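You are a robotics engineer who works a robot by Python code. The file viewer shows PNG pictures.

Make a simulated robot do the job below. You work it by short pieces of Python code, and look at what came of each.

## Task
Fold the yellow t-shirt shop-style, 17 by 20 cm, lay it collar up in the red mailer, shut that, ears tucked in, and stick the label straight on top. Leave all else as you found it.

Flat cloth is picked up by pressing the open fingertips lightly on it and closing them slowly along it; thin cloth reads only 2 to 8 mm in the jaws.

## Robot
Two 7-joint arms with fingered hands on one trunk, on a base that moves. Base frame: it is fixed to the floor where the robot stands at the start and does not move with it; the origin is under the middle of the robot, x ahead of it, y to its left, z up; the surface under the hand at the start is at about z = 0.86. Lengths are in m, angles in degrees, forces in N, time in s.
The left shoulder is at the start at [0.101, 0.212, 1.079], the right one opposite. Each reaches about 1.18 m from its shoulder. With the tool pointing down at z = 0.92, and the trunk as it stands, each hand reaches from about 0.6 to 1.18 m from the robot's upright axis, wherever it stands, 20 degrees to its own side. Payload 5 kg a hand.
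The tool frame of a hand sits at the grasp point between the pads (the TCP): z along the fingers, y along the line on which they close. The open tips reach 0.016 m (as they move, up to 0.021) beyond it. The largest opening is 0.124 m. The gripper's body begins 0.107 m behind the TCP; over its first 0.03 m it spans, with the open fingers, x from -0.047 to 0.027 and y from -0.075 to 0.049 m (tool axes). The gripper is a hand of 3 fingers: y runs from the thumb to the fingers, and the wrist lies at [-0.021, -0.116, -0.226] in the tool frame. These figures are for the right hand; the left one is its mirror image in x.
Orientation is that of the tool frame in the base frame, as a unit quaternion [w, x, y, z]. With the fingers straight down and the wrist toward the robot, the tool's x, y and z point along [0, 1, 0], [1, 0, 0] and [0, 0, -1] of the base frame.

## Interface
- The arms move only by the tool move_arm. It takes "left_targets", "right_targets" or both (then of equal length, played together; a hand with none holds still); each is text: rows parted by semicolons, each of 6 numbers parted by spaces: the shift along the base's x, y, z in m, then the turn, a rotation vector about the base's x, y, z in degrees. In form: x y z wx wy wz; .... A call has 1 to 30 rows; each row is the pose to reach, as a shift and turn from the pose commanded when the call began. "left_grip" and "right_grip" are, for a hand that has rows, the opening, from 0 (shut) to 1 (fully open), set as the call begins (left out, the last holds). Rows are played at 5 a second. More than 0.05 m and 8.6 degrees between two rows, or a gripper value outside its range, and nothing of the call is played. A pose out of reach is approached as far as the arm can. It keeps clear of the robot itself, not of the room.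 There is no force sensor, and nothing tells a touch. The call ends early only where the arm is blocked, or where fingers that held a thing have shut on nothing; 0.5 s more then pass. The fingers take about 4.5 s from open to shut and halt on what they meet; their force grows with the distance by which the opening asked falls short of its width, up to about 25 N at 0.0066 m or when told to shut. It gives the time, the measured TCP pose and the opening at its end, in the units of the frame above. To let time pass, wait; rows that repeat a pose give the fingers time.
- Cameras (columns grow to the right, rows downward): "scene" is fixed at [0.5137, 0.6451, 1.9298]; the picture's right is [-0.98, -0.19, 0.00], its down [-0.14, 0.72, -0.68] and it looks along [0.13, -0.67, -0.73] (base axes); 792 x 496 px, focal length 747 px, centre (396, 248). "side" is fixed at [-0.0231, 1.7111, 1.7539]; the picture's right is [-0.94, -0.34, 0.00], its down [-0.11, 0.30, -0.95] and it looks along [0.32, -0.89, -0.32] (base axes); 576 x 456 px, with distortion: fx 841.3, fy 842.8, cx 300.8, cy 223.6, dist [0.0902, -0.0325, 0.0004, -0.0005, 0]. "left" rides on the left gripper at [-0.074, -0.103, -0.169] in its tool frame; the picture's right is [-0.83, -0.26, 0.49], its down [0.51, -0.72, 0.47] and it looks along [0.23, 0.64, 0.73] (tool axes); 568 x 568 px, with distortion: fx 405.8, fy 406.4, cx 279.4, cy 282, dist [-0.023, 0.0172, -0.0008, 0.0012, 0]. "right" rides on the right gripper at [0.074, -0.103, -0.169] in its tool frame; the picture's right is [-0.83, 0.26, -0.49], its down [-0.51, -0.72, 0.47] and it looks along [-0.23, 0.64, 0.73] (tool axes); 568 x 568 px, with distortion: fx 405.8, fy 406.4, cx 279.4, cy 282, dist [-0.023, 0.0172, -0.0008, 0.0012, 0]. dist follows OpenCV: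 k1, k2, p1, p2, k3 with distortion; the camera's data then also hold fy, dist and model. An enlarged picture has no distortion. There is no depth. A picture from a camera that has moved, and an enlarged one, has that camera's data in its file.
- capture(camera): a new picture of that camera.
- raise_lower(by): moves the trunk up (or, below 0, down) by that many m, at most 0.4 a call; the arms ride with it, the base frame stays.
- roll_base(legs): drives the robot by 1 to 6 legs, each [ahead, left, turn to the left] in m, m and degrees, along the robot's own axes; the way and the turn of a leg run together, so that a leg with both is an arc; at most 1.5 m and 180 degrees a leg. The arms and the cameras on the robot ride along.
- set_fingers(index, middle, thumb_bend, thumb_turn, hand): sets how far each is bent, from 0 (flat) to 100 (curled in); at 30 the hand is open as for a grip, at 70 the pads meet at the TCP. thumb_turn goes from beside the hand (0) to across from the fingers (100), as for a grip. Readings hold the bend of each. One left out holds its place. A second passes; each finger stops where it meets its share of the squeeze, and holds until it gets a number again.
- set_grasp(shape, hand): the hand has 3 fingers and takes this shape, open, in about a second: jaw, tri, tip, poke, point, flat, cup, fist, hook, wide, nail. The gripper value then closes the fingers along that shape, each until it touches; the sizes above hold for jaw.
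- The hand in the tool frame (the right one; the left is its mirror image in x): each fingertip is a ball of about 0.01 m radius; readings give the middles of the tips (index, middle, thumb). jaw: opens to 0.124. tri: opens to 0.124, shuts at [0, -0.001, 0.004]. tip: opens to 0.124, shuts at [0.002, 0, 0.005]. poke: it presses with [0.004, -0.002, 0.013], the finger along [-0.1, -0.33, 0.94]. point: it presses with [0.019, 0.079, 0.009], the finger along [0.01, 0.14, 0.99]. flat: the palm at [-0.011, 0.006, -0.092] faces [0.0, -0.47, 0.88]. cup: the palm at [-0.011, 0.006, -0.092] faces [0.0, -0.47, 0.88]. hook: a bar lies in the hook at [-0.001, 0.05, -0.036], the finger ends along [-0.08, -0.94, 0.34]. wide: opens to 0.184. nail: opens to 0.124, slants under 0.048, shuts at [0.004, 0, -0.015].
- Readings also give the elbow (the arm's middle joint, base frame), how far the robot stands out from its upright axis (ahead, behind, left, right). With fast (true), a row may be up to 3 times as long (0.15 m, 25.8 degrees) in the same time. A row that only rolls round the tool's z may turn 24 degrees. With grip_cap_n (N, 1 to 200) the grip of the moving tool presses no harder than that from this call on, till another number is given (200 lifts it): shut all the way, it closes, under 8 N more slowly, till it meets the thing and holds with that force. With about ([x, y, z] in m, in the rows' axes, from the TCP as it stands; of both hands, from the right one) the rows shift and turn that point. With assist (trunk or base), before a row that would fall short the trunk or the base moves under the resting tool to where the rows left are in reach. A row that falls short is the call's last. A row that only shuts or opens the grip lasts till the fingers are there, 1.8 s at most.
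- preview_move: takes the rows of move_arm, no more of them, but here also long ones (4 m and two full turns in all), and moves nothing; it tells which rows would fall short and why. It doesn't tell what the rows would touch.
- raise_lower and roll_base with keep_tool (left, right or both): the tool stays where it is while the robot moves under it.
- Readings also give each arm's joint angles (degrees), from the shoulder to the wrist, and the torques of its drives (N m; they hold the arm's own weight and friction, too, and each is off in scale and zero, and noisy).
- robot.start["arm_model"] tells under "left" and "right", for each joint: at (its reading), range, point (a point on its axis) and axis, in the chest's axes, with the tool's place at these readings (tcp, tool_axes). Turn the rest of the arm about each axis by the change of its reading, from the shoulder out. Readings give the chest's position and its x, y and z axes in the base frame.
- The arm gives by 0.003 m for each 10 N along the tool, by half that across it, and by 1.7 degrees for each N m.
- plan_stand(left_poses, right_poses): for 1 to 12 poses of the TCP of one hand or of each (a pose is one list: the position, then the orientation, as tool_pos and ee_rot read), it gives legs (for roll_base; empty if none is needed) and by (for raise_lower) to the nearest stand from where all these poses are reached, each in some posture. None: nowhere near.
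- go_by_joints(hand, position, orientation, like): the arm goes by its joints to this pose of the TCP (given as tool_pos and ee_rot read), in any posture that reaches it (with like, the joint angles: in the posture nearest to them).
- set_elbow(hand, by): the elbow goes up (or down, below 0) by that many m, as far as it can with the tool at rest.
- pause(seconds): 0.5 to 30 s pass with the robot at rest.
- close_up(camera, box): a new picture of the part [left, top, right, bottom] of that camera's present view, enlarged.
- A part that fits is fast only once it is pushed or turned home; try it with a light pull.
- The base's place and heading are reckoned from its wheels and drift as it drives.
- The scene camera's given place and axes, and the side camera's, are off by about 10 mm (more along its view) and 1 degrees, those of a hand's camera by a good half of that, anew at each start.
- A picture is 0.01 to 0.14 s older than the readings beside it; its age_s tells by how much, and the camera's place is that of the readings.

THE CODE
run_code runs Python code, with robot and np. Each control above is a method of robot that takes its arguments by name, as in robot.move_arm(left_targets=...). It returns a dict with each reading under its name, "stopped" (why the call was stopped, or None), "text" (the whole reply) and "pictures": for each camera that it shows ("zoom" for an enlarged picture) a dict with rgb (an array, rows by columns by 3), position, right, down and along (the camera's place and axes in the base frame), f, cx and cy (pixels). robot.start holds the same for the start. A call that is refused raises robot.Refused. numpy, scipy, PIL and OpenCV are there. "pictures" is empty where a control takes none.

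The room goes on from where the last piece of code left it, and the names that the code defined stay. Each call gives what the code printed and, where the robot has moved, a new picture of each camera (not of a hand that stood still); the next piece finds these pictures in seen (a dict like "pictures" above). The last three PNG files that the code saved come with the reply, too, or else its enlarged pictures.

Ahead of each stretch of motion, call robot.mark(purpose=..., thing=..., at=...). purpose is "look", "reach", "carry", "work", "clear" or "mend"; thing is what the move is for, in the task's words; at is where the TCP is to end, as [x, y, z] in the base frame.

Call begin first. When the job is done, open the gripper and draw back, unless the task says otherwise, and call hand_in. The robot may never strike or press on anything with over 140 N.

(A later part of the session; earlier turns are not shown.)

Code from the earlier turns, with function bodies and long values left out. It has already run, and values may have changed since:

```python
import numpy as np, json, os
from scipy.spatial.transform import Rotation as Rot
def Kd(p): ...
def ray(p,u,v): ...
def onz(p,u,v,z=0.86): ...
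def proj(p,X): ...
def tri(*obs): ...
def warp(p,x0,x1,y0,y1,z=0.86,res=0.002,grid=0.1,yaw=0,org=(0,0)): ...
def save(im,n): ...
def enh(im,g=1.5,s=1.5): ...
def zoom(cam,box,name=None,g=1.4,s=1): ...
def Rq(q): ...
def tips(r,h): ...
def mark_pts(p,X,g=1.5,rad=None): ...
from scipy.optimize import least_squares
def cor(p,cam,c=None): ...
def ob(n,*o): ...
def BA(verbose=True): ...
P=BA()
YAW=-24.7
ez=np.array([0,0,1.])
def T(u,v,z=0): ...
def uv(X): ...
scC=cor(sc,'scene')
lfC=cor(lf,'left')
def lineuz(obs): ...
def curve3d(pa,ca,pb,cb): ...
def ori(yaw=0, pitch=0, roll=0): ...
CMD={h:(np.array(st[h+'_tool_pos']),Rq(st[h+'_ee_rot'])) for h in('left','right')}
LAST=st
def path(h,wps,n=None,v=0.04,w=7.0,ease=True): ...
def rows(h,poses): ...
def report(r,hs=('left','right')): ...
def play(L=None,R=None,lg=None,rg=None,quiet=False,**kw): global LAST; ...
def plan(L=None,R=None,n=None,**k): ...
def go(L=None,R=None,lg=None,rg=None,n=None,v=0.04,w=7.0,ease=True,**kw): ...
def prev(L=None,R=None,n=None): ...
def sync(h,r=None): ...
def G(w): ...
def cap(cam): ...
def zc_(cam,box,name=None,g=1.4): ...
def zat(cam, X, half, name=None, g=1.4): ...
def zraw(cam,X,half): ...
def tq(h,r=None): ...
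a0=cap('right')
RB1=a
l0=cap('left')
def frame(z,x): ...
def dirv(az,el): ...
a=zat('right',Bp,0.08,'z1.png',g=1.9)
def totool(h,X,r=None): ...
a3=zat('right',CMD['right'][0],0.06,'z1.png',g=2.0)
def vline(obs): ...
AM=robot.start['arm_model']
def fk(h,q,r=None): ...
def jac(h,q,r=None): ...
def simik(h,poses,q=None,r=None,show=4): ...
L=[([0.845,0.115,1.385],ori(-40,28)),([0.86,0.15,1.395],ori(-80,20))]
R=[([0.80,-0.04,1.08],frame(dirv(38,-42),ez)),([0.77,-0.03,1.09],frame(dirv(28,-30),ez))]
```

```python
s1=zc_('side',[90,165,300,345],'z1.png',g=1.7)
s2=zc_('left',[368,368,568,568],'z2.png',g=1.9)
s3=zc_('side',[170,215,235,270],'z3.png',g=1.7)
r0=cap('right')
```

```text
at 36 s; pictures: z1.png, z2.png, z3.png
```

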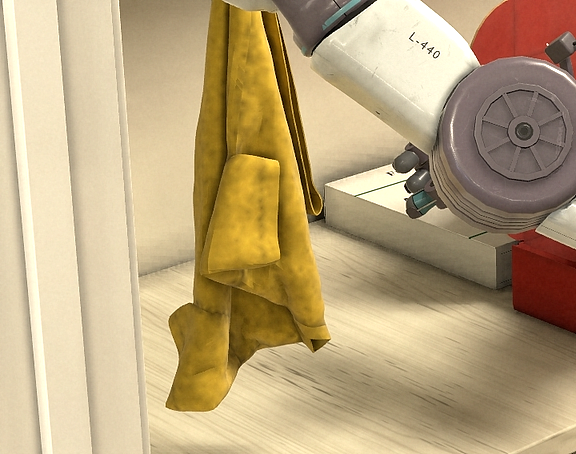

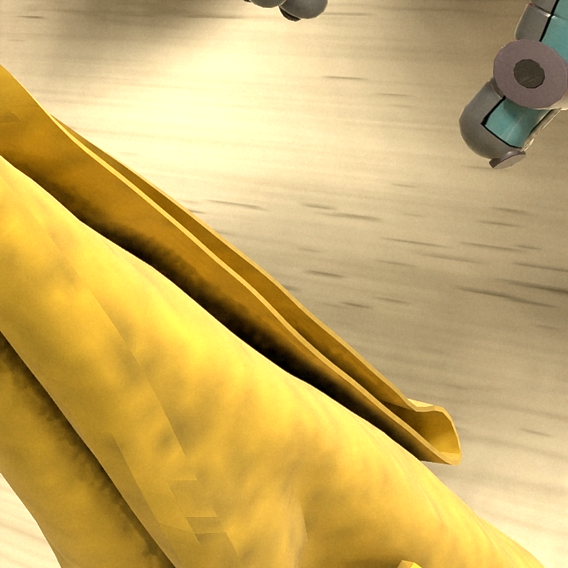

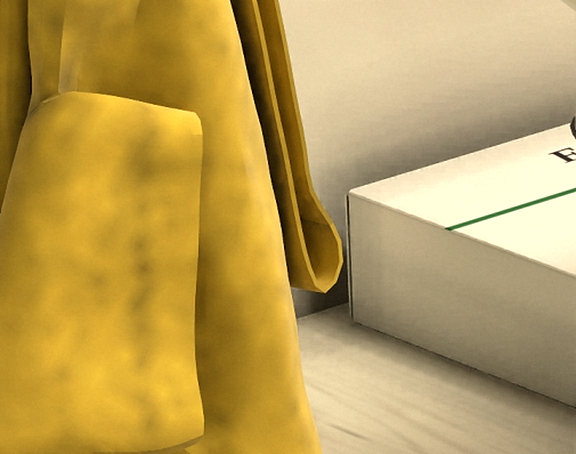

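```python
print('B',tri((s3,326,292),(s2,456,463)))
print('kink',tri((s3,313,192),(s2,408,400)),'bulge',tri((s3,341,240),(s2,445,409)))
print('seam',curve3d(s3,[(315,291),(300,289),(291,286)],s2,[(456,463),(421,461),(380,458)]))
print('hem',curve3d(s3,[(255,10),(275,110),(292,200),(308,270)],s2,[(60,122),(245,285),(300,345),(360,393),(450,462)]))
print('sleeve top',tri((s3,200,118),(s2,413,562)))
s4=zc_('side',[170,215,235,270]); print(np.abs(s4['rgb'].astype(int)-s3['rgb']).mean())
save(enh(s4['rgb'],1.7,1),'z1.png')
for n,(u,v,z) in dict(low=(195,410,0.87),collar=(318,348,0.93)).items(): print(n,onz(s1,u,v,z))
```

```text
B (array([0.7942, 0.1328, 1.1099]), [0.0016, 0.0016])
kink (array([0.7987, 0.1262, 1.1361]), [0.0002, 0.0002]) bulge (array([0.7916, 0.1246, 1.1226]), [0.0002, 0.0002])
seam [[0.7953 0.1338 1.1106 0.0001]
 [0.8002 0.1327 1.1103 0.    ]
 [0.8032 0.1322 1.1106 0.    ]]
hem [[0.8023 0.1476 1.1939 0.    ]
 [0.8001 0.1429 1.1647 0.    ]
 [0.7994 0.1369 1.1373 0.    ]
 [0.7961 0.1359 1.1173 0.0001]]
sleeve top (array([0.8061, 0.1754, 1.172 ]), [0.0007, 0.0007])
1.1074387644803394
low [0.9623 0.0779 0.87  ]
collar [0.8529 0.0259 0.93  ]
at 36 s; pictures: z1.png
```

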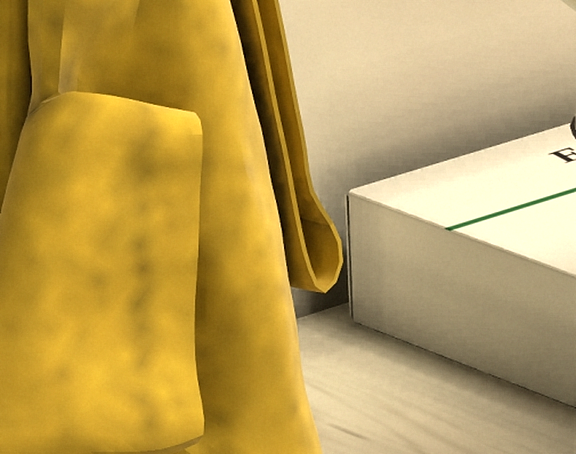

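```python
L=[([0.935,0.135,1.36],ori(-52,22)),([0.95,0.13,1.27],ori(-48,22)),([0.965,0.02,1.225],ori(-48,22))]
simik('left',plan(L)[0],show=5)
for az,el in[(30,-35),(30,-50),(40,-45),(20,-50)]:
    print(az,el);Ro=frame(dirv(az,el),ez)
    R=[(np.array([0.92,0.0,0.98])-0.09*dirv(az,el),Ro),([0.92,0,0.98],Ro)]
    q=simik('right',plan(R=R)[1],show=30)
    R+= [([0.88,-0.10,1.2],ori(25,20)),([0.83,-0.14,1.36],ori(10,25))]
    q=simik('right',plan(R=R)[1],show=60)
```

```text
left 4 [141.  23. -43.  48.  90. -85. -23.] elbow [0.33 0.56 1.22] wrist [0.63 0.63 1.53] err 0.000
left 9 [129.  25. -47.  65.  83. -72. -11.] elbow [0.33 0.58 1.12] wrist [0.68 0.56 1.4 ] err 0.000
left 11 [129.  22. -49.  65.  81. -71.  -9.] elbow [0.35 0.56 1.12] wrist [0.7  0.52 1.39] err 0.000
30 -35
right 6 [-47. 145.  86. 109.  34. -85. 157.] elbow [ 0.65 -0.2   1.13] wrist [0.62 0.24 1.11] err 0.050
right 26 [-10. 138.  83.  92.  82. -65.  46.] elbow [ 0.55 -0.3   1.34] wrist [0.66 0.09 1.52] err 0.000
30 -50
right 6 [-37. 145.  88. 108.  55. -95. 144.] elbow [ 0.64 -0.2   1.19] wrist [0.61 0.24 1.22] err 0.121
right 26 [-15. 138.  92.  92.  78. -70.  45.] elbow [ 0.57 -0.3   1.31] wrist [0.66 0.09 1.52] err 0.000
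40 -45
right 6 [-48. 146.  89. 104.  40. -78. 140.] elbow [ 0.66 -0.19  1.11] wrist [0.66 0.25 1.13] err 0.022
right 25 [-13. 138.  88.  92.  79. -68.  45.] elbow [ 0.57 -0.3   1.32] wrist [0.66 0.09 1.52] err 0.000
20 -50
right 7 [-35. 146.  86. 108.  58. -99. 152.] elbow [ 0.64 -0.2   1.21] wrist [0.61 0.24 1.23] err 0.135
right 27 [-25. 139. 106.  92.  71. -77.  43.] elbow [ 0.6  -0.28  1.27] wrist [0.66 0.09 1.52] err 0.000
at 36 s; pictures: none, as the robot has not moved
```

```python
def seg(a,b,n=8): return a+(b-a)*np.linspace(0,1,n)[:,None]
def spheres(h,q,r=None,w=0.06):
    p,Rt,pts,axs=fk(h,q,r);sx=1 if h=='right' else -1
    S=[(x,0.06,'upper') for x in seg(pts[2],pts[3])]+[(pts[3],0.08,'elbow')]
    S+=[(x,rr,'fore') for x,rr in zip(seg(pts[4],pts[5],6),(0.05,0.07,0.075,0.07,0.05,0.06))]
    for loc,rr,n in[((0.074,-0.103,-0.169),0.03,'cam'),((-0.01,-0.07,-0.18),0.04,'hand'),((-0.005,-0.02,-0.135),0.04,'hand'),((0,0.025,-0.105),0.035,'hand'),((0,-0.055,-0.09),0.025,'thumb'),((0,0.045+w/4,-0.06),0.025,'finger'),((0,w/2+0.01,0),0.012,'tip'),((0,-w/2-0.01,0),0.012,'tip')]:
        S.append((p+Rt.apply(np.array(loc)*[sx,1,1]),rr,n))
    return S
OBST={'lid':([0.80,-0.26,0.86],[0.83,0.135,1.205]),'box':([0.61,-0.197,0.86],[0.82,0.068,0.937]),'wall':([0.15,0.915,0],[2,2,3]),'back':([1.21,-2,0],[2,2,3]),
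      'shelf':([0.905,-0.45,1.42],[1.3,0.8,1.7]),'table':([0.565,-0.425,0.0],[1.21,0.71,0.845]),'disp':([0.61,-0.41,0.86],[0.83,-0.28,0.94]),'a4':([0.87,-0.18,0.86],[1.18,0.045,0.92]),'cooler':([0.70,-0.9,0],[1.2,-0.45,1.5])}
def clear(h,q,r=None,skip=()):
    out={}
    for x,rr,n in spheres(h,q,r):
        X=uv(x)
        for k,(lo,hi) in OBST.items():
            if k in skip or (k=='table' and n=='tip'): continue
            d=np.linalg.norm(np.maximum(np.maximum(np.array(lo)-X,X-np.array(hi)),0))-rr
            if k not in out or d<out[k][0]: out[k]=(round(float(d),3),n)
    return out
def ik(h,p,Rt,q0,r=None):
    rg=np.array(AM[h]['range']);q0=np.clip(q0,rg[:,0]+1.1,rg[:,1]-1.1)
    def f(q):
        pc,Rc,_,_=fk(h,q,r);return np.concatenate([(pc-p)*1000,(Rc*Rt.inv()).as_rotvec()*300,(q-q0)*0.01])
    s=least_squares(f,q0,bounds=(rg[:,0]+1,rg[:,1]-1));return s.x,np.linalg.norm(s.fun[:6])
print('floor things',uv(onz(scC,660,213,0)),uv(onz(scC,668,222,0)),uv(onz(scC,595,186,0)))
qc=np.array(LAST['right_joint angles']);pc=fk('right',qc)[0]
for pt,Rt in[([0.62,-0.33,1.10],ori(0,10)),([0.62,-0.25,1.10],ori(10,20)),([0.62,-0.25,1.12],frame(dirv(20,-45),ez)),([0.6,-0.35,1.12],frame(dirv(10,-45),ez)),([0.55,-0.35,1.12],ori(10,20))]:
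  for like in([110,60,-55,125,60,-90,60],[130,60,-75,125,70,-90,120]):
    qt,e=ik('right',np.array(pt),Rt,np.array(like,float))
    ps=[];cl={}
    for t in np.linspace(0,1,15):
        q=qc+(qt-qc)*t;ps.append(fk('right',q)[0])
        for k,v in clear('right',q).items():
            if k not in cl or v<cl[k]:cl[k]=v
    ps=np.array(ps);d=(np.array(pt)-pc);d/=np.linalg.norm(d);s_=np.clip((ps-pc)@d,0,np.linalg.norm(np.array(pt)-pc));dev=np.linalg.norm(ps-pc-np.outer(s_,d),axis=1).max()
    print(pt,qt.round(),'e %.1f dev %.2f minz %.2f'%(e,dev,ps[:,2].min()),{k:v for k,v in cl.items() if v[0]<0.1})
```

```text
floor things [ 0.5784 -1.3755 -0.    ] [ 0.5361 -1.3483  0.    ] [ 0.8375 -1.3673 -0.    ]
[0.62, -0.33, 1.1] [117.  75. -45. 131.  74. -90.  50.] e 0.0 dev 0.21 minz 1.08 {'lid': (-0.017, 'finger')}
[0.62, -0.33, 1.1] [138.  78. -68. 131.  76. -85.  52.] e 0.0 dev 0.23 minz 1.08 {'lid': (-0.018, 'finger')}
[0.62, -0.25, 1.1] [115.  72. -45. 137.  68. -81.  52.] e 0.0 dev 0.25 minz 1.08 {'lid': (-0.012, 'finger'), 'disp': (0.094, 'elbow'), 'cooler': (0.097, 'elbow')}
[0.62, -0.25, 1.1] [137.  76. -69. 137.  69. -74.  55.] e 0.0 dev 0.27 minz 1.08 {'lid': (-0.012, 'finger')}
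[0.62, -0.25, 1.12] [ 141.   63.  -72.  142.   61. -114.  150.] e 0.0 dev 0.32 minz 1.08 {'lid': (-0.012, 'tip'), 'cooler': (0.055, 'elbow')}
[0.62, -0.25, 1.12] [ 141.   63.  -72.  142.   61. -114.  150.] e 0.0 dev 0.32 minz 1.08 {'lid': (-0.012, 'tip'), 'cooler': (0.055, 'elbow')}
[0.6, -0.35, 1.12] [ 146.   74.  -77.  143.   61. -114.  148.] e 0.0 dev 0.24 minz 1.09 {'lid': (-0.012, 'tip'), 'cooler': (0.063, 'finger')}
[0.6, -0.35, 1.12] [ 146.   74.  -77.  143.   61. -114.  148.] e 0.0 dev 0.24 minz 1.09 {'lid': (-0.012, 'tip'), 'cooler': (0.063, 'finger')}
[0.55, -0.35, 1.12] [122.  95. -48. 139.  84. -68.  40.] e 0.0 dev 0.15 minz 1.09 {'lid': (-0.012, 'tip')}
[0.55, -0.35, 1.12] [140.  94. -66. 139.  83. -70.  40.] e 0.0 dev 0.17 minz 1.09 {'lid': (-0.012, 'tip')}
at 36 s; pictures: none, as the robot has not moved
```

```python
def check(h,poses,q=None,r=None,lim=0.08,skip=()):
    q=np.array((r or LAST)[h+'_joint angles'] if q is None else q,float);cl={};worst=0;rg=np.array(AM[h]['range']);mg=np.full(7,999.)
    for ps in poses:
        q=simik(h,[ps],q,r,show=0);worst=max(worst,np.linalg.norm(fk(h,q,r)[0]-ps[0]));mg=np.minimum(mg,np.minimum(q-rg[:,0],rg[:,1]-q))
        for k,v in clear(h,q,r,skip).items():
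            if k not in cl or v<cl[k]:cl[k]=v
    print(h,'q',q.round(),'err %.3f'%worst,'margin %d (J%d)'%(mg.min(),mg.argmin()+1),{k:v for k,v in cl.items() if v[0]<lim})
    return q
def pathfrom(h,start,wps):
    old=CMD[h];CMD[h]=start
    try: return path(h,wps,path(h,wps))
    finally: CMD[h]=old
R=[([0.62,-0.17,1.11],frame(dirv(15,-55),[0,0.6,0.8])),([0.51,-0.39,1.12],ori(5,10))]
q1=check('right',plan(R=R)[1]);p1=np.array(R[-1][0])
for pt,Rt in[([0.53,-0.33,1.12],ori(15,15)),([0.57,-0.25,1.12],ori(20,15))]:
  for like in([110,60,-55,125,60,-90,60],):
    qt,e=ik('right',np.array(pt),Rt,np.array(like,float))
    ps=[];cl={}
    for t in np.linspace(0,1,15):
        q=q1+(qt-q1)*t;ps.append(fk('right',q)[0])
        for k,v in clear('right',q).items():
            if k not in cl or v<cl[k]:cl[k]=v
    ps=np.array(ps);d=(np.array(pt)-p1);d/=np.linalg.norm(d);s_=np.clip((ps-p1)@d,0,np.linalg.norm(np.array(pt)-p1));dev=np.linalg.norm(ps-p1-np.outer(s_,d),axis=1).max()
    print(pt,qt.round(),'e %.1f dev %.2f minz %.2f'%(e,dev,ps[:,2].min()),{k:v for k,v in cl.items() if v[0]<0.15})
    for az,el in[(10,-30),(25,-30),(25,-45),(40,-35)]:
        Ro=frame(dirv(az,el),ez);Bq=np.array([0.89,0.02,0.98])
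        print('  ',az,el,end=' ');check('right',pathfrom('right',(np.array(pt),Rt),[(Bq-0.1*dirv(az,el),Ro),(Bq,Ro)]),qt)
```

```text
right q [ 89. 107. -18. 136.  96. -67.  37.] err 0.015 margin 0 (J4) {'cooler': (0.07, 'elbow')}
[0.53, -0.33, 1.12] [122.  92. -45. 138.  91. -73.  36.] e 0.0 dev 0.01 minz 1.11 {'lid': (0.106, 'finger')}
   10 -30 right q [ 126.   19.  -90.  100.   25. -110.  170.] err 0.018 margin 0 (J6) {'lid': (0.063, 'elbow'), 'box': (0.043, 'elbow'), 'table': (0.079, 'elbow'), 'disp': (-0.016, 'elbow'), 'cooler': (0.042, 'elbow')}
   25 -30 right q [ 109.   23.  -69.  107.    9. -101.  147.] err 0.000 margin 0 (J4) {'lid': (0.062, 'finger'), 'box': (-0.065, 'elbow'), 'table': (0.027, 'elbow'), 'disp': (-0.004, 'elbow'), 'cooler': (0.041, 'elbow')}
   25 -45 right q [ 117.   22.  -72.  101.   25. -106.  141.] err 0.000 margin 0 (J6) {'lid': (0.056, 'finger'), 'box': (-0.007, 'elbow'), 'disp': (0.047, 'elbow'), 'cooler': (0.042, 'elbow')}
   40 -35 right q [108.  29. -65. 109.  19. -88. 134.] err 0.000 margin 6 (J4) {'lid': (0.019, 'finger'), 'box': (-0.064, 'elbow'), 'table': (0.028, 'elbow'), 'disp': (-0.019, 'elbow'), 'cooler': (0.041, 'elbow')}
[0.57, -0.25, 1.12] [117.  75. -40. 137.  84. -80.  42.] e 0.0 dev 0.01 minz 1.11 {'lid': (0.102, 'finger'), 'disp': (0.12, 'elbow'), 'cooler': (0.116, 'elbow')}
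   10 -30 right q [ 126.   19.  -90.  100.   24. -111.  170.] err 0.016 margin 0 (J4) {'lid': (0.062, 'elbow'), 'box': (0.005, 'elbow'), 'table': (0.058, 'elbow'), 'disp': (-0.036, 'elbow'), 'cooler': (0.044, 'elbow')}
   25 -30 right q [ 105.   22.  -65.  107.    6. -101.  143.] err 0.000 margin 2 (J4) {'lid': (0.064, 'finger'), 'box': (-0.08, 'elbow'), 'table': (-0.001, 'elbow'), 'disp': (-0.026, 'elbow'), 'cooler': (0.043, 'elbow')}
   25 -45 right q [ 117.   22.  -72.  101.   26. -106.  141.] err 0.000 margin 0 (J6) {'lid': (0.062, 'elbow'), 'box': (-0.006, 'elbow'), 'disp': (0.028, 'elbow'), 'cooler': (0.041, 'elbow')}
   40 -35 right q [104.  27. -60. 109.  16. -89. 130.] err 0.000 margin 7 (J4) {'lid': (0.026, 'finger'), 'box': (-0.08, 'elbow'), 'table': (-0.001, 'elbow'), 'disp': (-0.04, 'elbow'), 'cooler': (0.043, 'elbow')}
at 36 s; pictures: none, as the robot has not moved
```

```python
def hyp(dz=0,dx=0,dy=0,hd=0,r=None):
    r=r or LAST;Rz=Rot.from_euler('z',hd,degrees=True);b=np.array(list(r['robot x, y, heading'][:2])+[0])
    return {'chest position':Rz.apply(np.array(r['chest position'])-b)+b+[dx,dy,dz],'chest axes':Rz.apply(np.array(r['chest axes']))}
Bq=np.array([0.89,0.02,0.98]);Ro=frame(dirv(25,-35),ez)
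for dz in(0,0.15,0.25):
  H=hyp(dz)
  qs,e=ik('right',*CMD['right'],np.array(LAST['right_joint angles']),H);print('dz',dz,qs.round())
  for turn in([0.53,-0.40,1.14],[0.50,-0.45,1.14]):
    R=[([0.64,-0.17,1.13],frame(dirv(25,-55),[0,0.6,0.8])),(turn,ori(10,10))]
    q1=check('right',plan(R=R)[1],qs,H)
    for like in([130,70,-65,125,60,-90,60],[160,70,-80,125,60,-90,60]):
        st2=(np.array([0.62,-0.25,1.14]),ori(25,15))
        qt,e=ik('right',*st2,np.array(like,float),H)
        print('   ',qt.round(),uv(fk('right',qt,H)[2][3]).round(2),end=' ');q=check('right',pathfrom('right',st2,[(Bq-0.11*dirv(25,-35)+[0,0.02,0],Ro),(Bq,Ro)]),qt,H);print('      elbow',uv(fk('right',q,H)[2][3]).round(2))
```

```text
dz 0 [-35. 144.  85. 126.  40. -99. 169.]
right q [-10.  88.  89. 130.  94. -83.  31.] err 0.000 margin 2 (J4) {'lid': (0.072, 'finger'), 'cooler': (0.068, 'elbow')}
    [130.  74. -56. 128.  87. -74.  33.] [ 0.51 -0.49  1.11] right q [ 116.   24.  -75.  105.   19. -101.  149.] err 0.000 margin 2 (J6) {'lid': (0.062, 'elbow'), 'box': (-0.016, 'elbow'), 'table': (0.076, 'elbow'), 'disp': (0.062, 'elbow'), 'cooler': (0.042, 'elbow')}
      elbow [ 0.65 -0.11  1.  ]
    [151.  76. -80. 128.  89. -68.  33.] [ 0.49 -0.51  1.15] right q [129.  26. -91. 105.  30. -96. 161.] err 0.000 margin 7 (J4) {'lid': (0.061, 'elbow'), 'box': (0.079, 'elbow'), 'cooler': (0.052, 'elbow')}
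      elbow [ 0.66 -0.12  1.1 ]
right q [ -9.  82.  91. 129.  96. -86.  23.] err 0.000 margin 1 (J4) {'lid': (0.071, 'finger'), 'cooler': (0.067, 'elbow')}
    [130.  74. -56. 128.  87. -74.  33.] [ 0.51 -0.49  1.11] right q [ 116.   24.  -75.  105.   19. -101.  149.] err 0.000 margin 2 (J6) {'lid': (0.062, 'elbow'), 'box': (-0.016, 'elbow'), 'table': (0.076, 'elbow'), 'disp': (0.062, 'elbow'), 'cooler': (0.042, 'elbow')}
      elbow [ 0.65 -0.11  1.  ]
    [151.  76. -80. 128.  89. -68.  33.] [ 0.49 -0.51  1.15] right q [129.  26. -91. 105.  30. -96. 161.] err 0.000 margin 7 (J4) {'lid': (0.061, 'elbow'), 'box': (0.079, 'elbow'), 'cooler': (0.052, 'elbow')}
      elbow [ 0.66 -0.12  1.1 ]
dz 0.15 [ -54.  144.   84.  127.   21. -101.  171.]
right q [ 52. 145. -30. 140.  98.  -4.  32.] err 0.030 margin 0 (J2) {'lid': (0.058, 'finger'), 'cooler': (0.053, 'elbow')}
    [121.  81. -69. 137.  73. -58.  37.] [ 0.47 -0.53  1.23] right q [100.  24. -74. 103.   4. -96. 150.] err 0.000 margin 0 (J4) {'box': (0.019, 'elbow'), 'cooler': (0.044, 'elbow')}
      elbow [ 0.62 -0.12  1.04]
    [143.  82. -92. 137.  73. -54.  38.] [ 0.46 -0.54  1.26] right q [113.  25. -90. 103.  14. -94. 163.] err 0.000 margin 0 (J4) {'lid': (0.065, 'elbow'), 'cooler': (0.042, 'elbow')}
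      elbow [ 0.65 -0.12  1.12]
right q [ 56. 147. -40. 138.  -3.   6. 127.] err 0.036 margin 0 (J2) {'lid': (0.054, 'finger'), 'cooler': (0.054, 'elbow')}
    [121.  81. -69. 137.  73. -58.  37.] [ 0.47 -0.53  1.23] right q [100.  24. -74. 103.   4. -96. 150.] err 0.000 margin 0 (J4) {'box': (0.019, 'elbow'), 'cooler': (0.044, 'elbow')}
      elbow [ 0.62 -0.12  1.04]
    [143.  82. -92. 137.  73. -54.  38.] [ 0.46 -0.54  1.26] right q [113.  25. -90. 103.  14. -94. 163.] err 0.000 margin 0 (J4) {'lid': (0.065, 'elbow'), 'cooler': (0.042, 'elbow')}
      elbow [ 0.65 -0.12  1.12]
dz 0.25 [-65. 144.  83. 124.  10. -99. 171.]
right q [ 35. 146. -33. 142. -39. -17. 164.] err 0.044 margin 0 (J2) {'lid': (0.043, 'finger'), 'cooler': (0.054, 'elbow')}
    [114.  83. -77. 138.  58. -48.  42.] [ 0.46 -0.54  1.32] right q [ 90.  22. -73.  98.  -5. -90. 150.] err 0.000 margin 0 (J4) {'box': (0.053, 'elbow'), 'cooler': (0.053, 'elbow')}
      elbow [ 0.58 -0.13  1.07]
    [ 136.   83. -100.  138.   57.  -46.   44.] [ 0.46 -0.54  1.34] right q [103.  24. -88.  98.   4. -90. 163.] err 0.000 margin 0 (J4) {'cooler': (0.042, 'elbow')}
      elbow [ 0.62 -0.12  1.15]
right q [ 45. 141. -43. 140. -51. -10. 167.] err 0.050 margin 0 (J4) {'lid': (0.038, 'finger'), 'cooler': (0.055, 'elbow')}
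    [114.  83. -77. 138.  58. -48.  42.] [ 0.46 -0.54  1.32] right q [ 90.  22. -73.  98.  -5. -90. 150.] err 0.000 margin 0 (J4) {'box': (0.053, 'elbow'), 'cooler': (0.053, 'elbow')}
      elbow [ 0.58 -0.13  1.07]
    [ 136.   83. -100.  138.   57.  -46.   44.] [ 0.46 -0.54  1.34] right q [103.  24. -88.  98.   4. -90. 163.] err 0.000 margin 0 (J4) {'cooler': (0.042, 'elbow')}
      elbow [ 0.62 -0.12  1.15]
at 36 s; pictures: none, as the robot has not moved
```

```python
def to(yaw=0,pitch=0,roll=0): return ori(yaw+YAW,pitch,roll)
def stand(ub,vb,hd,dz):
    b=T(ub,vb);return hyp(dz,b[0],b[1],hd+YAW)
QL=np.array([125,40,-65,105,55,-85,50.]);QR=QL.copy()
keys=[('right',(0.65,0.30,0.875),to(0)),('right',(0.94,0.30,0.875),to(0)),('right',(1.02,0.30,0.875),to(0,15)),('left',(0.65,0.65,0.875),to(0)),('left',(0.94,0.65,0.875),to(0)),
 ('right',(0.64,0.28,0.875),to(30)),('left',(0.95,0.28,0.875),to(-60)),('right',(0.64,0.55,1.25),to(45,20)),('left',(0.93,0.55,1.2),to(-60,30)),
 ('right',(0.95,0.66,0.875),to(45,10)),('left',(0.64,0.66,0.875),to(-10)),('right',(0.64,0.66,0.875),to(45,10)),('left',(0.95,0.66,0.875),to(-30))]
for cand in[(0,0.17,0,0),(0,0.17,0,0.12),(0,0.22,0,0.12),(-0.03,0.22,-8,0.12),(0.03,0.15,8,0.12)]:
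    H=stand(*cand);print(cand)
    for h,p,Rt in keys:
        q,e=ik(h,T(*p),Rt,QL if h=='left' else QR,H)
        print('  ',h,p,q.round(),'e%.0f'%e,uv(fk(h,q,H)[2][3]).round(2),{k:v for k,v in clear(h,q,H).items() if v[0]<0.05 and not(k=='table' and v[1]=='finger')})
```

```text
(0, 0.17, 0, 0)
   right (0.65, 0.3, 0.875) [ 115.   17.  -76.  117.   46. -107.   88.] e0 [ 0.56 -0.15  0.99] {'box': (-0.006, 'elbow')}
   right (0.94, 0.3, 0.875) [119.   9. -75.  71.  46. -82.  59.] e0 [ 0.58 -0.08  1.03] {'lid': (-0.016, 'fore'), 'box': (0.015, 'elbow')}
   right (1.02, 0.3, 0.875) [118.   7. -77.  65.  33. -69.  62.] e0 [ 0.58 -0.07  1.02] {'lid': (-0.025, 'fore'), 'box': (0.006, 'elbow')}
   left (0.65, 0.65, 0.875) [115.  90. -75. 120.  71. -61.  35.] e0 [0.13 0.86 1.08] {'wall': (-0.022, 'elbow')}
   left (0.94, 0.65, 0.875) [112.  55. -63.  74.  67. -66.  17.] e0 [0.4  0.75 1.02] {}
   right (0.64, 0.28, 0.875) [114.  27. -74. 122.  53. -86.  60.] e0 [ 0.54 -0.23  0.99] {'box': (0.018, 'elbow'), 'disp': (0.027, 'elbow')}
   left (0.95, 0.28, 0.875) [111.  27. -55.  66.  83. -76. -29.] e0 [0.53 0.58 0.98] {}
   right (0.64, 0.55, 1.25) [141.  -3. -61.  90.  62. -80.  48.] e0 [0.56 0.01 1.21] {}
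   left (0.93, 0.55, 1.2) [122.  38. -26.  50.  98. -90. -47.] e0 [0.49 0.66 1.08] {'shelf': (0.044, 'fore')}
   right (0.95, 0.66, 0.875) [126. -22. -90.  31.  79. -39.  13.] e40 [0.53 0.17 1.07] {}
   left (0.64, 0.66, 0.875) [116.  92. -77. 118.  80. -57.  19.] e0 [0.12 0.86 1.08] {'wall': (-0.016, 'elbow')}
   right (0.64, 0.66, 0.875) [116. -13. -81.  84.  42. -71.  53.] e0 [0.55 0.1  1.  ] {'box': (0.013, 'elbow')}
   left (0.95, 0.66, 0.875) [109.  49. -51.  58.  83. -72. -28.] e0 [0.43 0.72 1.  ] {}
(0, 0.17, 0, 0.12)
   right (0.65, 0.3, 0.875) [ 105.   18.  -81.  116.   34. -101.   87.] e0 [ 0.53 -0.16  1.03] {'box': (0.04, 'elbow')}
   right (0.94, 0.3, 0.875) [112.   9. -78.  69.  40. -75.  62.] e0 [ 0.56 -0.08  1.08] {'lid': (-0.014, 'fore')}
   right (1.02, 0.3, 0.875) [111.   6. -80.  62.  26. -63.  66.] e0 [ 0.56 -0.06  1.07] {'lid': (-0.019, 'fore')}
   left (0.65, 0.65, 0.875) [107.  89. -83. 119.  60. -49.  41.] e0 [0.14 0.86 1.19] {'wall': (-0.023, 'elbow')}
   left (0.94, 0.65, 0.875) [105.  55. -66.  72.  66. -56.  18.] e0 [0.39 0.75 1.1 ] {}
   right (0.64, 0.28, 0.875) [105.  28. -80. 120.  41. -80.  60.] e0 [ 0.51 -0.23  1.04] {}
   left (0.95, 0.28, 0.875) [103.  27. -57.  65.  81. -68. -33.] e0 [0.51 0.57 1.04] {}
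   right (0.64, 0.55, 1.25) [132.  -1. -67.  99.  53. -77.  53.] e0 [ 0.58 -0.    1.26] {}
   left (0.93, 0.55, 1.2) [108.  41. -23.  59. 100. -85. -50.] e0 [0.46 0.68 1.11] {'shelf': (0.044, 'fore')}
   right (0.95, 0.66, 0.875) [116. -22. -90.  30.  71. -33.  14.] e46 [0.52 0.17 1.12] {}
   left (0.64, 0.66, 0.875) [107.  91. -84. 117.  70. -43.  24.] e0 [0.13 0.86 1.19] {'wall': (-0.02, 'elbow')}
   right (0.64, 0.66, 0.875) [107. -12. -86.  82.  33. -65.  55.] e0 [0.54 0.09 1.05] {}
   left (0.95, 0.66, 0.875) [101.  48. -50.  57.  83. -64. -32.] e0 [0.42 0.72 1.07] {}
(0, 0.22, 0, 0.12)
   right (0.65, 0.3, 0.875) [ 104.   25.  -80.  120.   35. -100.   86.] e0 [ 0.52 -0.16  1.03] {}
   right (0.94, 0.3, 0.875) [111.  14. -77.  74.  41. -75.  61.] e0 [ 0.56 -0.07  1.08] {'lid': (-0.011, 'fore')}
   right (1.02, 0.3, 0.875) [110.  12. -78.  67.  26. -62.  65.] e0 [ 0.56 -0.05  1.07] {'lid': (-0.018, 'fore')}
   left (0.65, 0.65, 0.875) [106.  86. -81. 123.  55. -53.  49.] e0 [0.17 0.91 1.18] {'wall': (-0.071, 'elbow')}
   left (0.94, 0.65, 0.875) [105.  53. -68.  76.  62. -57.  25.] e0 [0.4  0.79 1.1 ] {'wall': (0.042, 'elbow')}
   right (0.64, 0.28, 0.875) [104.  34. -79. 123.  43. -78.  57.] e0 [ 0.49 -0.23  1.05] {}
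   left (0.95, 0.28, 0.875) [104.  24. -59.  64.  80. -67. -30.] e0 [0.52 0.6  1.04] {}
   right (0.64, 0.55, 1.25) [131.   5. -66. 104.  55. -78.  53.] e0 [ 0.58 -0.    1.25] {}
   left (0.93, 0.55, 1.2) [107.  39. -24.  64.  99. -81. -45.] e0 [0.47 0.72 1.1 ] {'shelf': (0.044, 'fore')}
   right (0.95, 0.66, 0.875) [117. -22. -90.  26.  78. -35.   6.] e16 [0.52 0.22 1.13] {}
   left (0.64, 0.66, 0.875) [106.  88. -82. 121.  64. -46.  32.] e0 [0.15 0.91 1.19] {'wall': (-0.073, 'elbow')}
   right (0.64, 0.66, 0.875) [107.  -6. -85.  90.  33. -66.  55.] e0 [0.54 0.1  1.04] {'box': (0.045, 'elbow')}
   left (0.95, 0.66, 0.875) [101.  48. -54.  62.  82. -62. -25.] e0 [0.42 0.76 1.07] {}
(-0.03, 0.22, -8, 0.12)
   right (0.65, 0.3, 0.875) [106.  15. -82. 112.  35. -95.  81.] e0 [ 0.47 -0.15  1.04] {}
   right (0.94, 0.3, 0.875) [113.  -0. -78.  58.  43. -69.  54.] e0 [ 0.51 -0.03  1.09] {'lid': (0.007, 'fore')}
   right (1.02, 0.3, 0.875) [112.  -4. -80.  49.  30. -54.  58.] e0 [ 0.51 -0.    1.09] {'lid': (0.001, 'fore')}
   left (0.65, 0.65, 0.875) [108.  95. -86. 121.  56. -49.  48.] e0 [0.16 0.89 1.2 ] {'wall': (-0.055, 'elbow')}
   left (0.94, 0.65, 0.875) [104.  62. -67.  75.  65. -55.  24.] e0 [0.4  0.78 1.11] {}
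   right (0.64, 0.28, 0.875) [106.  24. -80. 114.  45. -75.  52.] e0 [ 0.44 -0.22  1.05] {}
   left (0.95, 0.28, 0.875) [103.  33. -56.  64.  81. -67. -31.] e0 [0.52 0.59 1.05] {}
   right (0.64, 0.55, 1.25) [131.  -4. -67.  96.  56. -72.  47.] e0 [ 0.52 -0.01  1.25] {}
   left (0.93, 0.55, 1.2) [105.  48. -21.  62. 100. -82. -47.] e0 [0.47 0.71 1.11] {'shelf': (0.044, 'fore')}
   right (0.95, 0.66, 0.875) [115. -22. -90.  37.  69. -31.  14.] e82 [0.49 0.15 1.11] {}
   left (0.64, 0.66, 0.875) [109.  97. -87. 120.  66. -43.  31.] e0 [0.14 0.89 1.21] {'wall': (-0.057, 'elbow')}
   right (0.64, 0.66, 0.875) [107. -16. -87.  80.  36. -61.  49.] e0 [0.48 0.1  1.05] {}
   left (0.95, 0.66, 0.875) [ 98.  55. -51.  60.  85. -61. -27.] e0 [0.42 0.75 1.08] {}
(0.03, 0.15, 8, 0.12)
   right (0.65, 0.3, 0.875) [ 103.   25.  -80.  123.   34. -106.   93.] e0 [ 0.59 -0.15  1.02] {'box': (0.009, 'elbow')}
   right (0.94, 0.3, 0.875) [110.  20. -76.  81.  39. -80.  68.] e0 [ 0.62 -0.11  1.07] {'lid': (-0.029, 'fore')}
   right (1.02, 0.3, 0.875) [109.  18. -78.  75.  24. -70.  71.] e0 [ 0.62 -0.1   1.06] {'lid': (-0.042, 'fore'), 'box': (0.046, 'elbow')}
   left (0.65, 0.65, 0.875) [105.  82. -79. 118.  60. -51.  38.] e0 [0.13 0.85 1.17] {'wall': (-0.014, 'elbow')}
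   left (0.94, 0.65, 0.875) [106.  47. -67.  71.  64. -57.  16.] e0 [0.39 0.74 1.09] {}
   right (0.64, 0.28, 0.875) [103.  35. -79. 127.  39. -84.  66.] e0 [ 0.57 -0.24  1.04] {'box': (0.038, 'elbow'), 'disp': (0.038, 'elbow')}
   left (0.95, 0.28, 0.875) [104.  20. -59.  65.  81. -69. -34.] e0 [0.51 0.57 1.04] {}
   right (0.64, 0.55, 1.25) [132.   5. -67. 105.  51. -83.  59.] e0 [0.63 0.01 1.26] {}
   left (0.93, 0.55, 1.2) [110.  33. -25.  57.  99. -85. -50.] e0 [0.47 0.67 1.12] {'shelf': (0.044, 'fore')}
   right (0.95, 0.66, 0.875) [113. -22. -70.  22.  57. -41.   8.] e0 [0.55 0.22 1.11] {}
   left (0.64, 0.66, 0.875) [105.  84. -80. 116.  71. -46.  21.] e0 [0.12 0.85 1.17] {'wall': (-0.01, 'elbow')}
   right (0.64, 0.66, 0.875) [107.  -6. -85.  88.  31. -70.  60.] e0 [0.59 0.1  1.04] {'box': (0.032, 'elbow')}
   left (0.95, 0.66, 0.875) [103.  40. -52.  55.  82. -65. -33.] e0 [0.42 0.7  1.06] {}
at 36 s; pictures: none, as the robot has not moved
```

```python
def jcheck(h,q1,pt,Rt,like,r=None):
    qt,e=ik(h,np.array(pt),Rt,np.array(like,float),r);p1=fk(h,q1,r)[0];ps=[];cl={}
    for t in np.linspace(0,1,15):
        q=q1+(qt-q1)*t;ps.append(fk(h,q,r)[0])
        for k,v in clear(h,q,r).items():
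            if k not in cl or v<cl[k]:cl[k]=v
    ps=np.array(ps);d=(np.array(pt)-p1);n_=np.linalg.norm(d);d/=n_;s_=np.clip((ps-p1)@d,0,n_);dev=np.linalg.norm(ps-p1-np.outer(s_,d),axis=1).max()
    print('joint move',qt.round(),'elbow',uv(fk(h,qt,r)[2][3]).round(2),'e %.1f dev %.2f minz %.2f'%(e,dev,ps[:,2].min()),{k:v for k,v in cl.items() if v[0]<0.12})
    return qt
Bq=np.array([0.895,0.0,0.975]);Ro=frame(dirv(35,-40),ez)
for turn in([0.57,-0.33,1.14],[0.55,-0.36,1.14]):
    R=[([0.65,-0.16,1.12],frame(dirv(30,-50),[0,0.5,0.86])),(turn,ori(20,15))]
    q1=check('right',plan(R=R)[1])
    st2=(np.array([0.59,-0.27,1.14]),ori(25,15))
    qt=jcheck('right',q1,*st2,[155,70,-82,125,80,-70,35])
    q=check('right',pathfrom('right',st2,[([0.70,-0.11,1.10],frame(dirv(35,-52),[0,0.5,0.86])),(Bq-0.09*dirv(35,-40),Ro),(Bq,Ro)]),qt);print('      elbow',uv(fk('right',q)[2][3]).round(2))
L=[([0.91,0.145,1.385],ori(-45,22)),([0.93,0.14,1.27],ori(-40,22)),([0.93,0.03,1.235],ori(-40,22))]
check('left',plan(L)[0]);
```

```text
right q [-13.  93.  88. 131.  93. -71.  29.] err 0.000 margin 1 (J4) {'lid': (0.068, 'finger'), 'cooler': (0.063, 'elbow')}
joint move [154.  80. -81. 131.  92. -68.  31.] elbow [ 0.46 -0.53  1.14] e 0.0 dev 0.02 minz 1.13 {'lid': (0.079, 'finger')}
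right q [130.  31. -92. 106.  34. -85. 151.] err 0.000 margin 6 (J4) {'lid': (0.047, 'finger'), 'cooler': (0.053, 'elbow')}
      elbow [ 0.66 -0.17  1.11]
right q [-12.  89.  89. 131.  96. -72.  24.] err 0.000 margin 1 (J4) {'lid': (0.068, 'finger'), 'cooler': (0.063, 'elbow')}
joint move [154.  80. -81. 131.  92. -68.  31.] elbow [ 0.46 -0.53  1.14] e 0.0 dev 0.01 minz 1.13 {'lid': (0.086, 'finger')}
right q [130.  31. -92. 106.  34. -85. 151.] err 0.000 margin 6 (J4) {'lid': (0.047, 'finger'), 'cooler': (0.053, 'elbow')}
      elbow [ 0.66 -0.17  1.11]
left q [129.  26. -51.  76.  74. -71.   6.] err 0.000 margin 12 (J6) {'shelf': (0.071, 'finger')}
at 36 s; pictures: none, as the robot has not moved
```

```python
robot.mark(purpose='mend',thing='lean the hanging t-shirt so its hem corner falls free',at=[0.93,0.03,1.235])
R=[([0.66,-0.16,1.12],frame(dirv(35,-50),[0,0.5,0.86])),([0.57,-0.33,1.14],ori(20,15))]
check('right',plan(R=R)[1])
r=go(L,R,n=22,rg=G(0.07))
s1=zc_('side',[130,170,330,345],'z1.png',g=1.7)
s2=zc_('scene',[130,220,370,420],'z2.png',g=1.6)
```

```text
right q [-13.  93.  88. 131.  93. -71.  29.] err 0.000 margin 3 (J4) {'lid': (0.062, 'finger'), 'cooler': (0.061, 'elbow')}
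left t=41.2 [0.9304 0.0295 1.2347] err mm [ 0.4 -0.5 -0.3] deg [-0.3  0.1 -0.2] w 0.0 elbow uv [0.32 0.59 1.12] q [129.2, 26.5, -51.0, 76.2, 75.1, -70.8, 6.2]
right t=41.2 [ 0.5701 -0.3302  1.14  ] err mm [ 0.1 -0.2  0. ] deg [ 0.1  0.1 -0.2] w 0.0693 elbow uv [ 0.42 -0.56  1.12] q [-12.1, 92.8, 86.6, 131.0, 93.4, -70.5, 29.1]
at 41 s; pictures: scene, right, left, side, z1.png, z2.png
```

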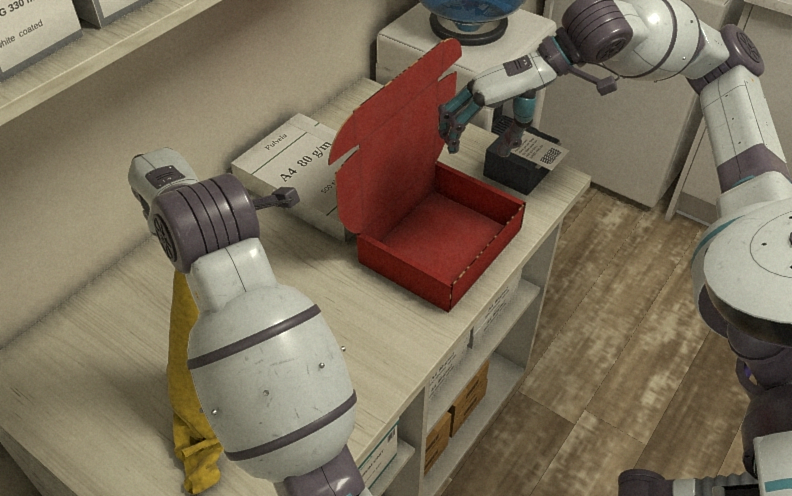

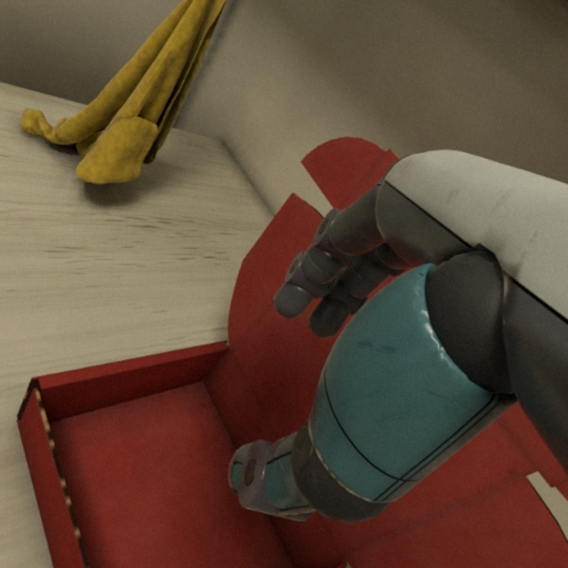

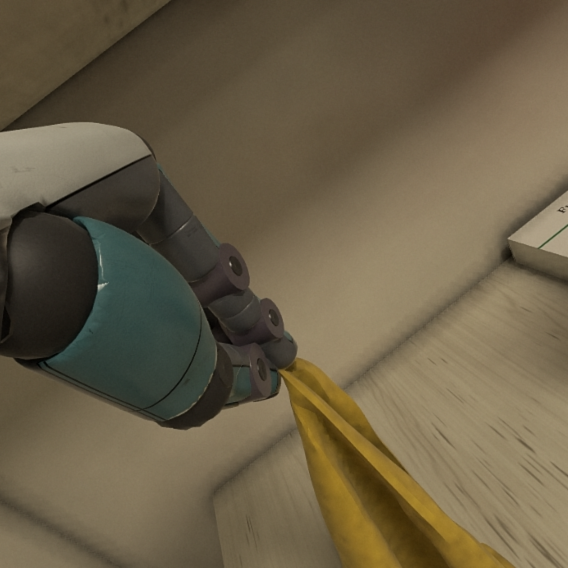

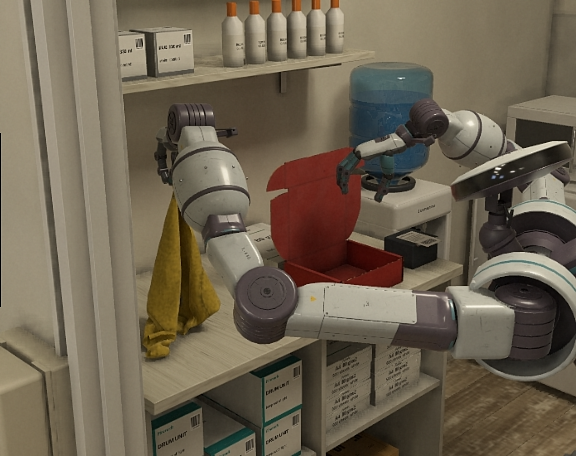

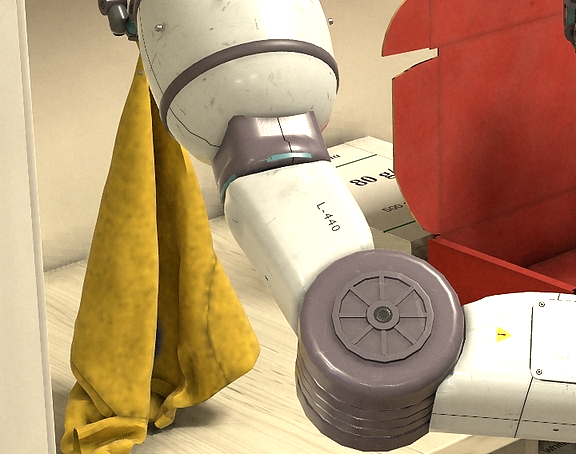

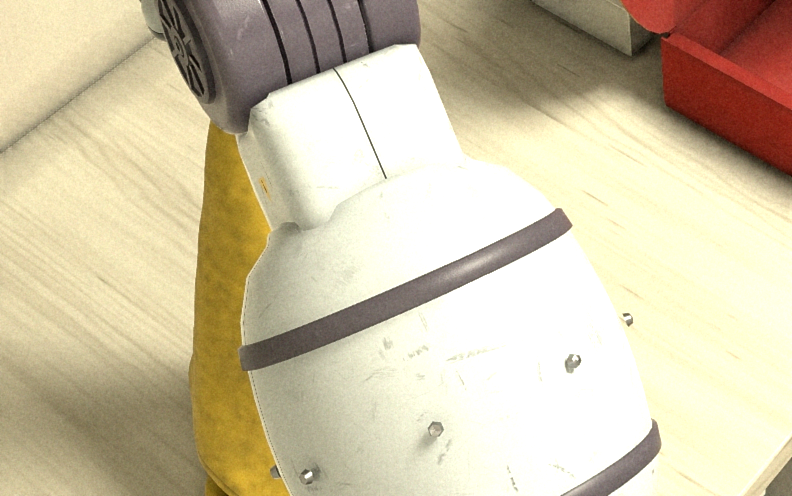

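```python
s3=zc_('right',[10,0,240,230],'z1.png',g=2.0)
s4=zc_('right',[100,85,200,185],'z2.png',g=2.0)
s5=zc_('side',[140,270,240,365],'z3.png',g=1.9)
RAW={'r41':robot.capture(camera='right')['pictures']['right']}
```

```text
at 43 s; pictures: z1.png, z2.png, z3.png
```

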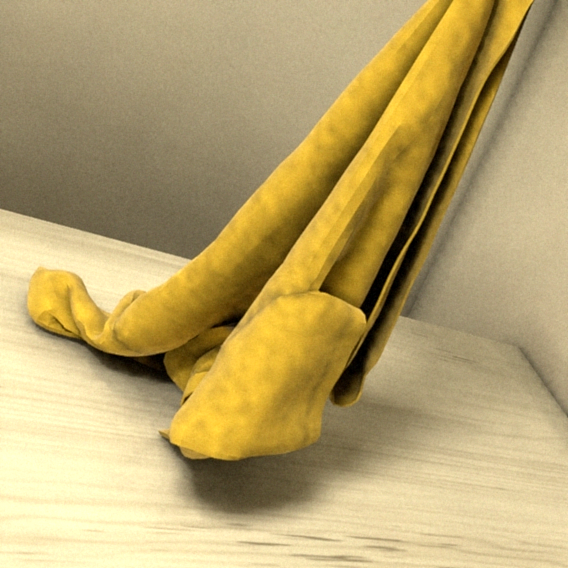

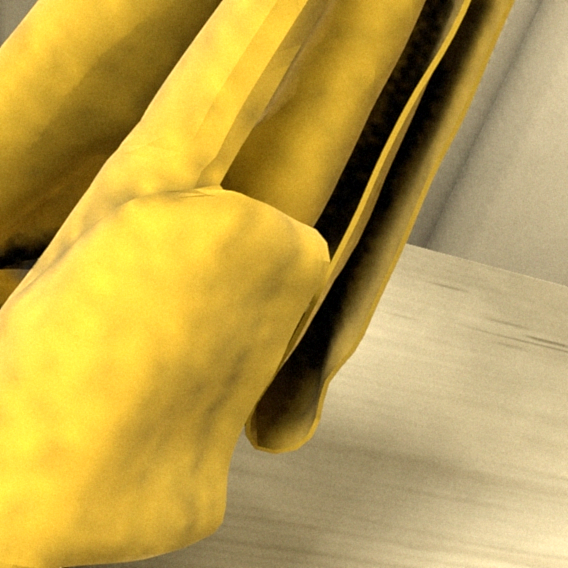

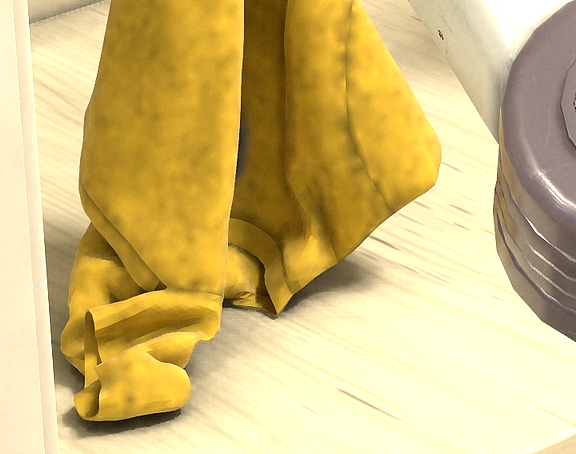

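```python
Ap=np.array(LAST['left_tool_pos'])+[0,0,-0.003]
o,d=ray(s4,272,452);print(o,np.degrees(np.arctan2(d[1],d[0])),np.degrees(np.arcsin(d[2])))
for s in np.arange(0.56,0.74,0.02): X=o+s*d;print(round(s,2),X,np.linalg.norm(X-Ap).round(3),proj(s5,X).round())
print('collar',tri((s5,277,316),(s3,160,433)),'sleeve low',tri((s5,437,175),(s3,238,459)),tri((s5,437,175),(s3,318,440)))
print('far sleeve',tri((s5,80,415),(s3,28,305)))
```

```text
[ 0.4127 -0.31    1.2764] 31.210303570912327 -29.281239635260334
0.56 [ 0.8304 -0.0569  1.0025] 0.265 [[474. -25.]]
0.58 [ 0.8453 -0.0479  0.9927] 0.265 [[442.  -5.]]
0.6 [ 0.8603 -0.0388  0.983 ] 0.267 [[409.  15.]]
0.62 [ 0.8752 -0.0298  0.9732] 0.271 [[376.  35.]]
0.64 [ 0.8901 -0.0208  0.9634] 0.276 [[343.  55.]]
0.66 [ 0.905  -0.0117  0.9536] 0.282 [[310.  75.]]
0.68 [ 0.9199 -0.0027  0.9438] 0.29 [[277.  95.]]
0.7 [0.9349 0.0064 0.934 ] 0.299 [[244. 115.]]
0.72 [0.9498 0.0154 0.9243] 0.308 [[212. 135.]]
collar (array([0.8808, 0.0801, 0.8608]), [0.0007, 0.0007]) sleeve low (array([ 0.8359, -0.0061,  0.916 ]), [0.0073, 0.0073]) (array([ 0.8562, -0.0244,  0.9243]), [0.0278, 0.0278])
far sleeve (array([0.9046, 0.2201, 0.8587]), [0.0124, 0.0124])
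at 43 s; pictures: none, as the robot has not moved
```

```python
k1=zoom('right',[0,340,140,480],'z1.png',g=2.2)
k2=zoom('right',[160,290,300,430],'z2.png',g=2.2)
k3=zoom('right',[200,110,360,270],'z3.png',g=2.0)
for n in['bFLt','bBLt']: print(n,proj(cor(k1,'right'),P[n]),proj(cor(k2,'right'),P[n]))
```

```text
bFLt [[153.0035 139.0332]] [[-500.4146  341.8858]]
bBLt [[917.615   -6.6605]] [[274.036  194.3173]]
at 43 s; pictures: z1.png, z2.png, z3.png
```

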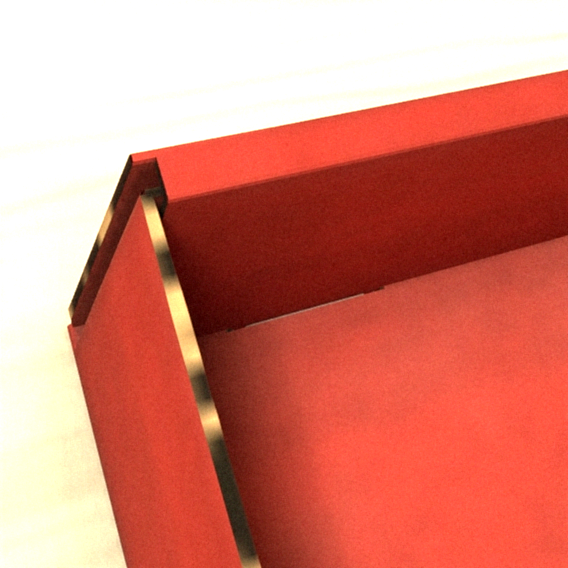

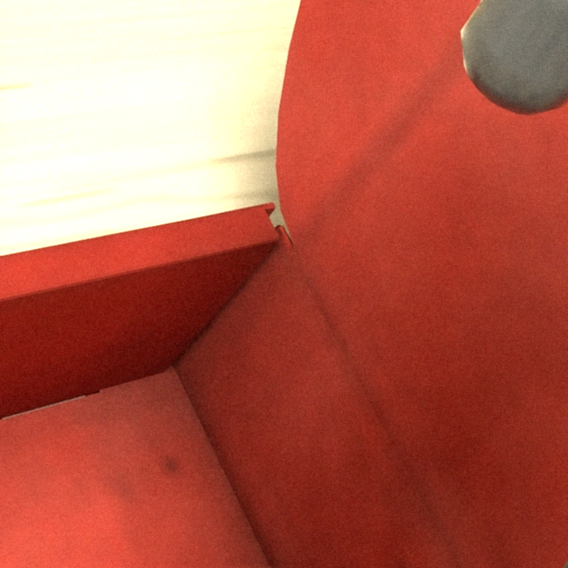

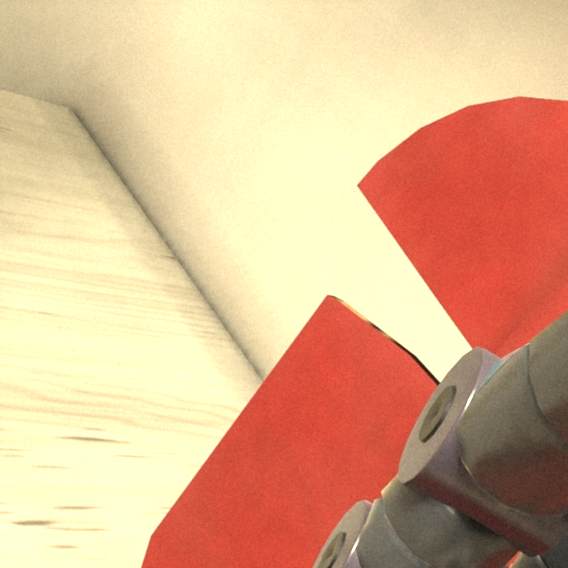

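```python
k4=zoom('scene',[310,110,470,270],'z1.png',g=1.7)
k5=zoom('side',[255,135,385,265],'z2.png',g=1.7)
k6=zoom('scene',[360,25,520,125],'z3.png',g=1.7)
```

```text
at 43 s; pictures: z1.png, z2.png, z3.png
```

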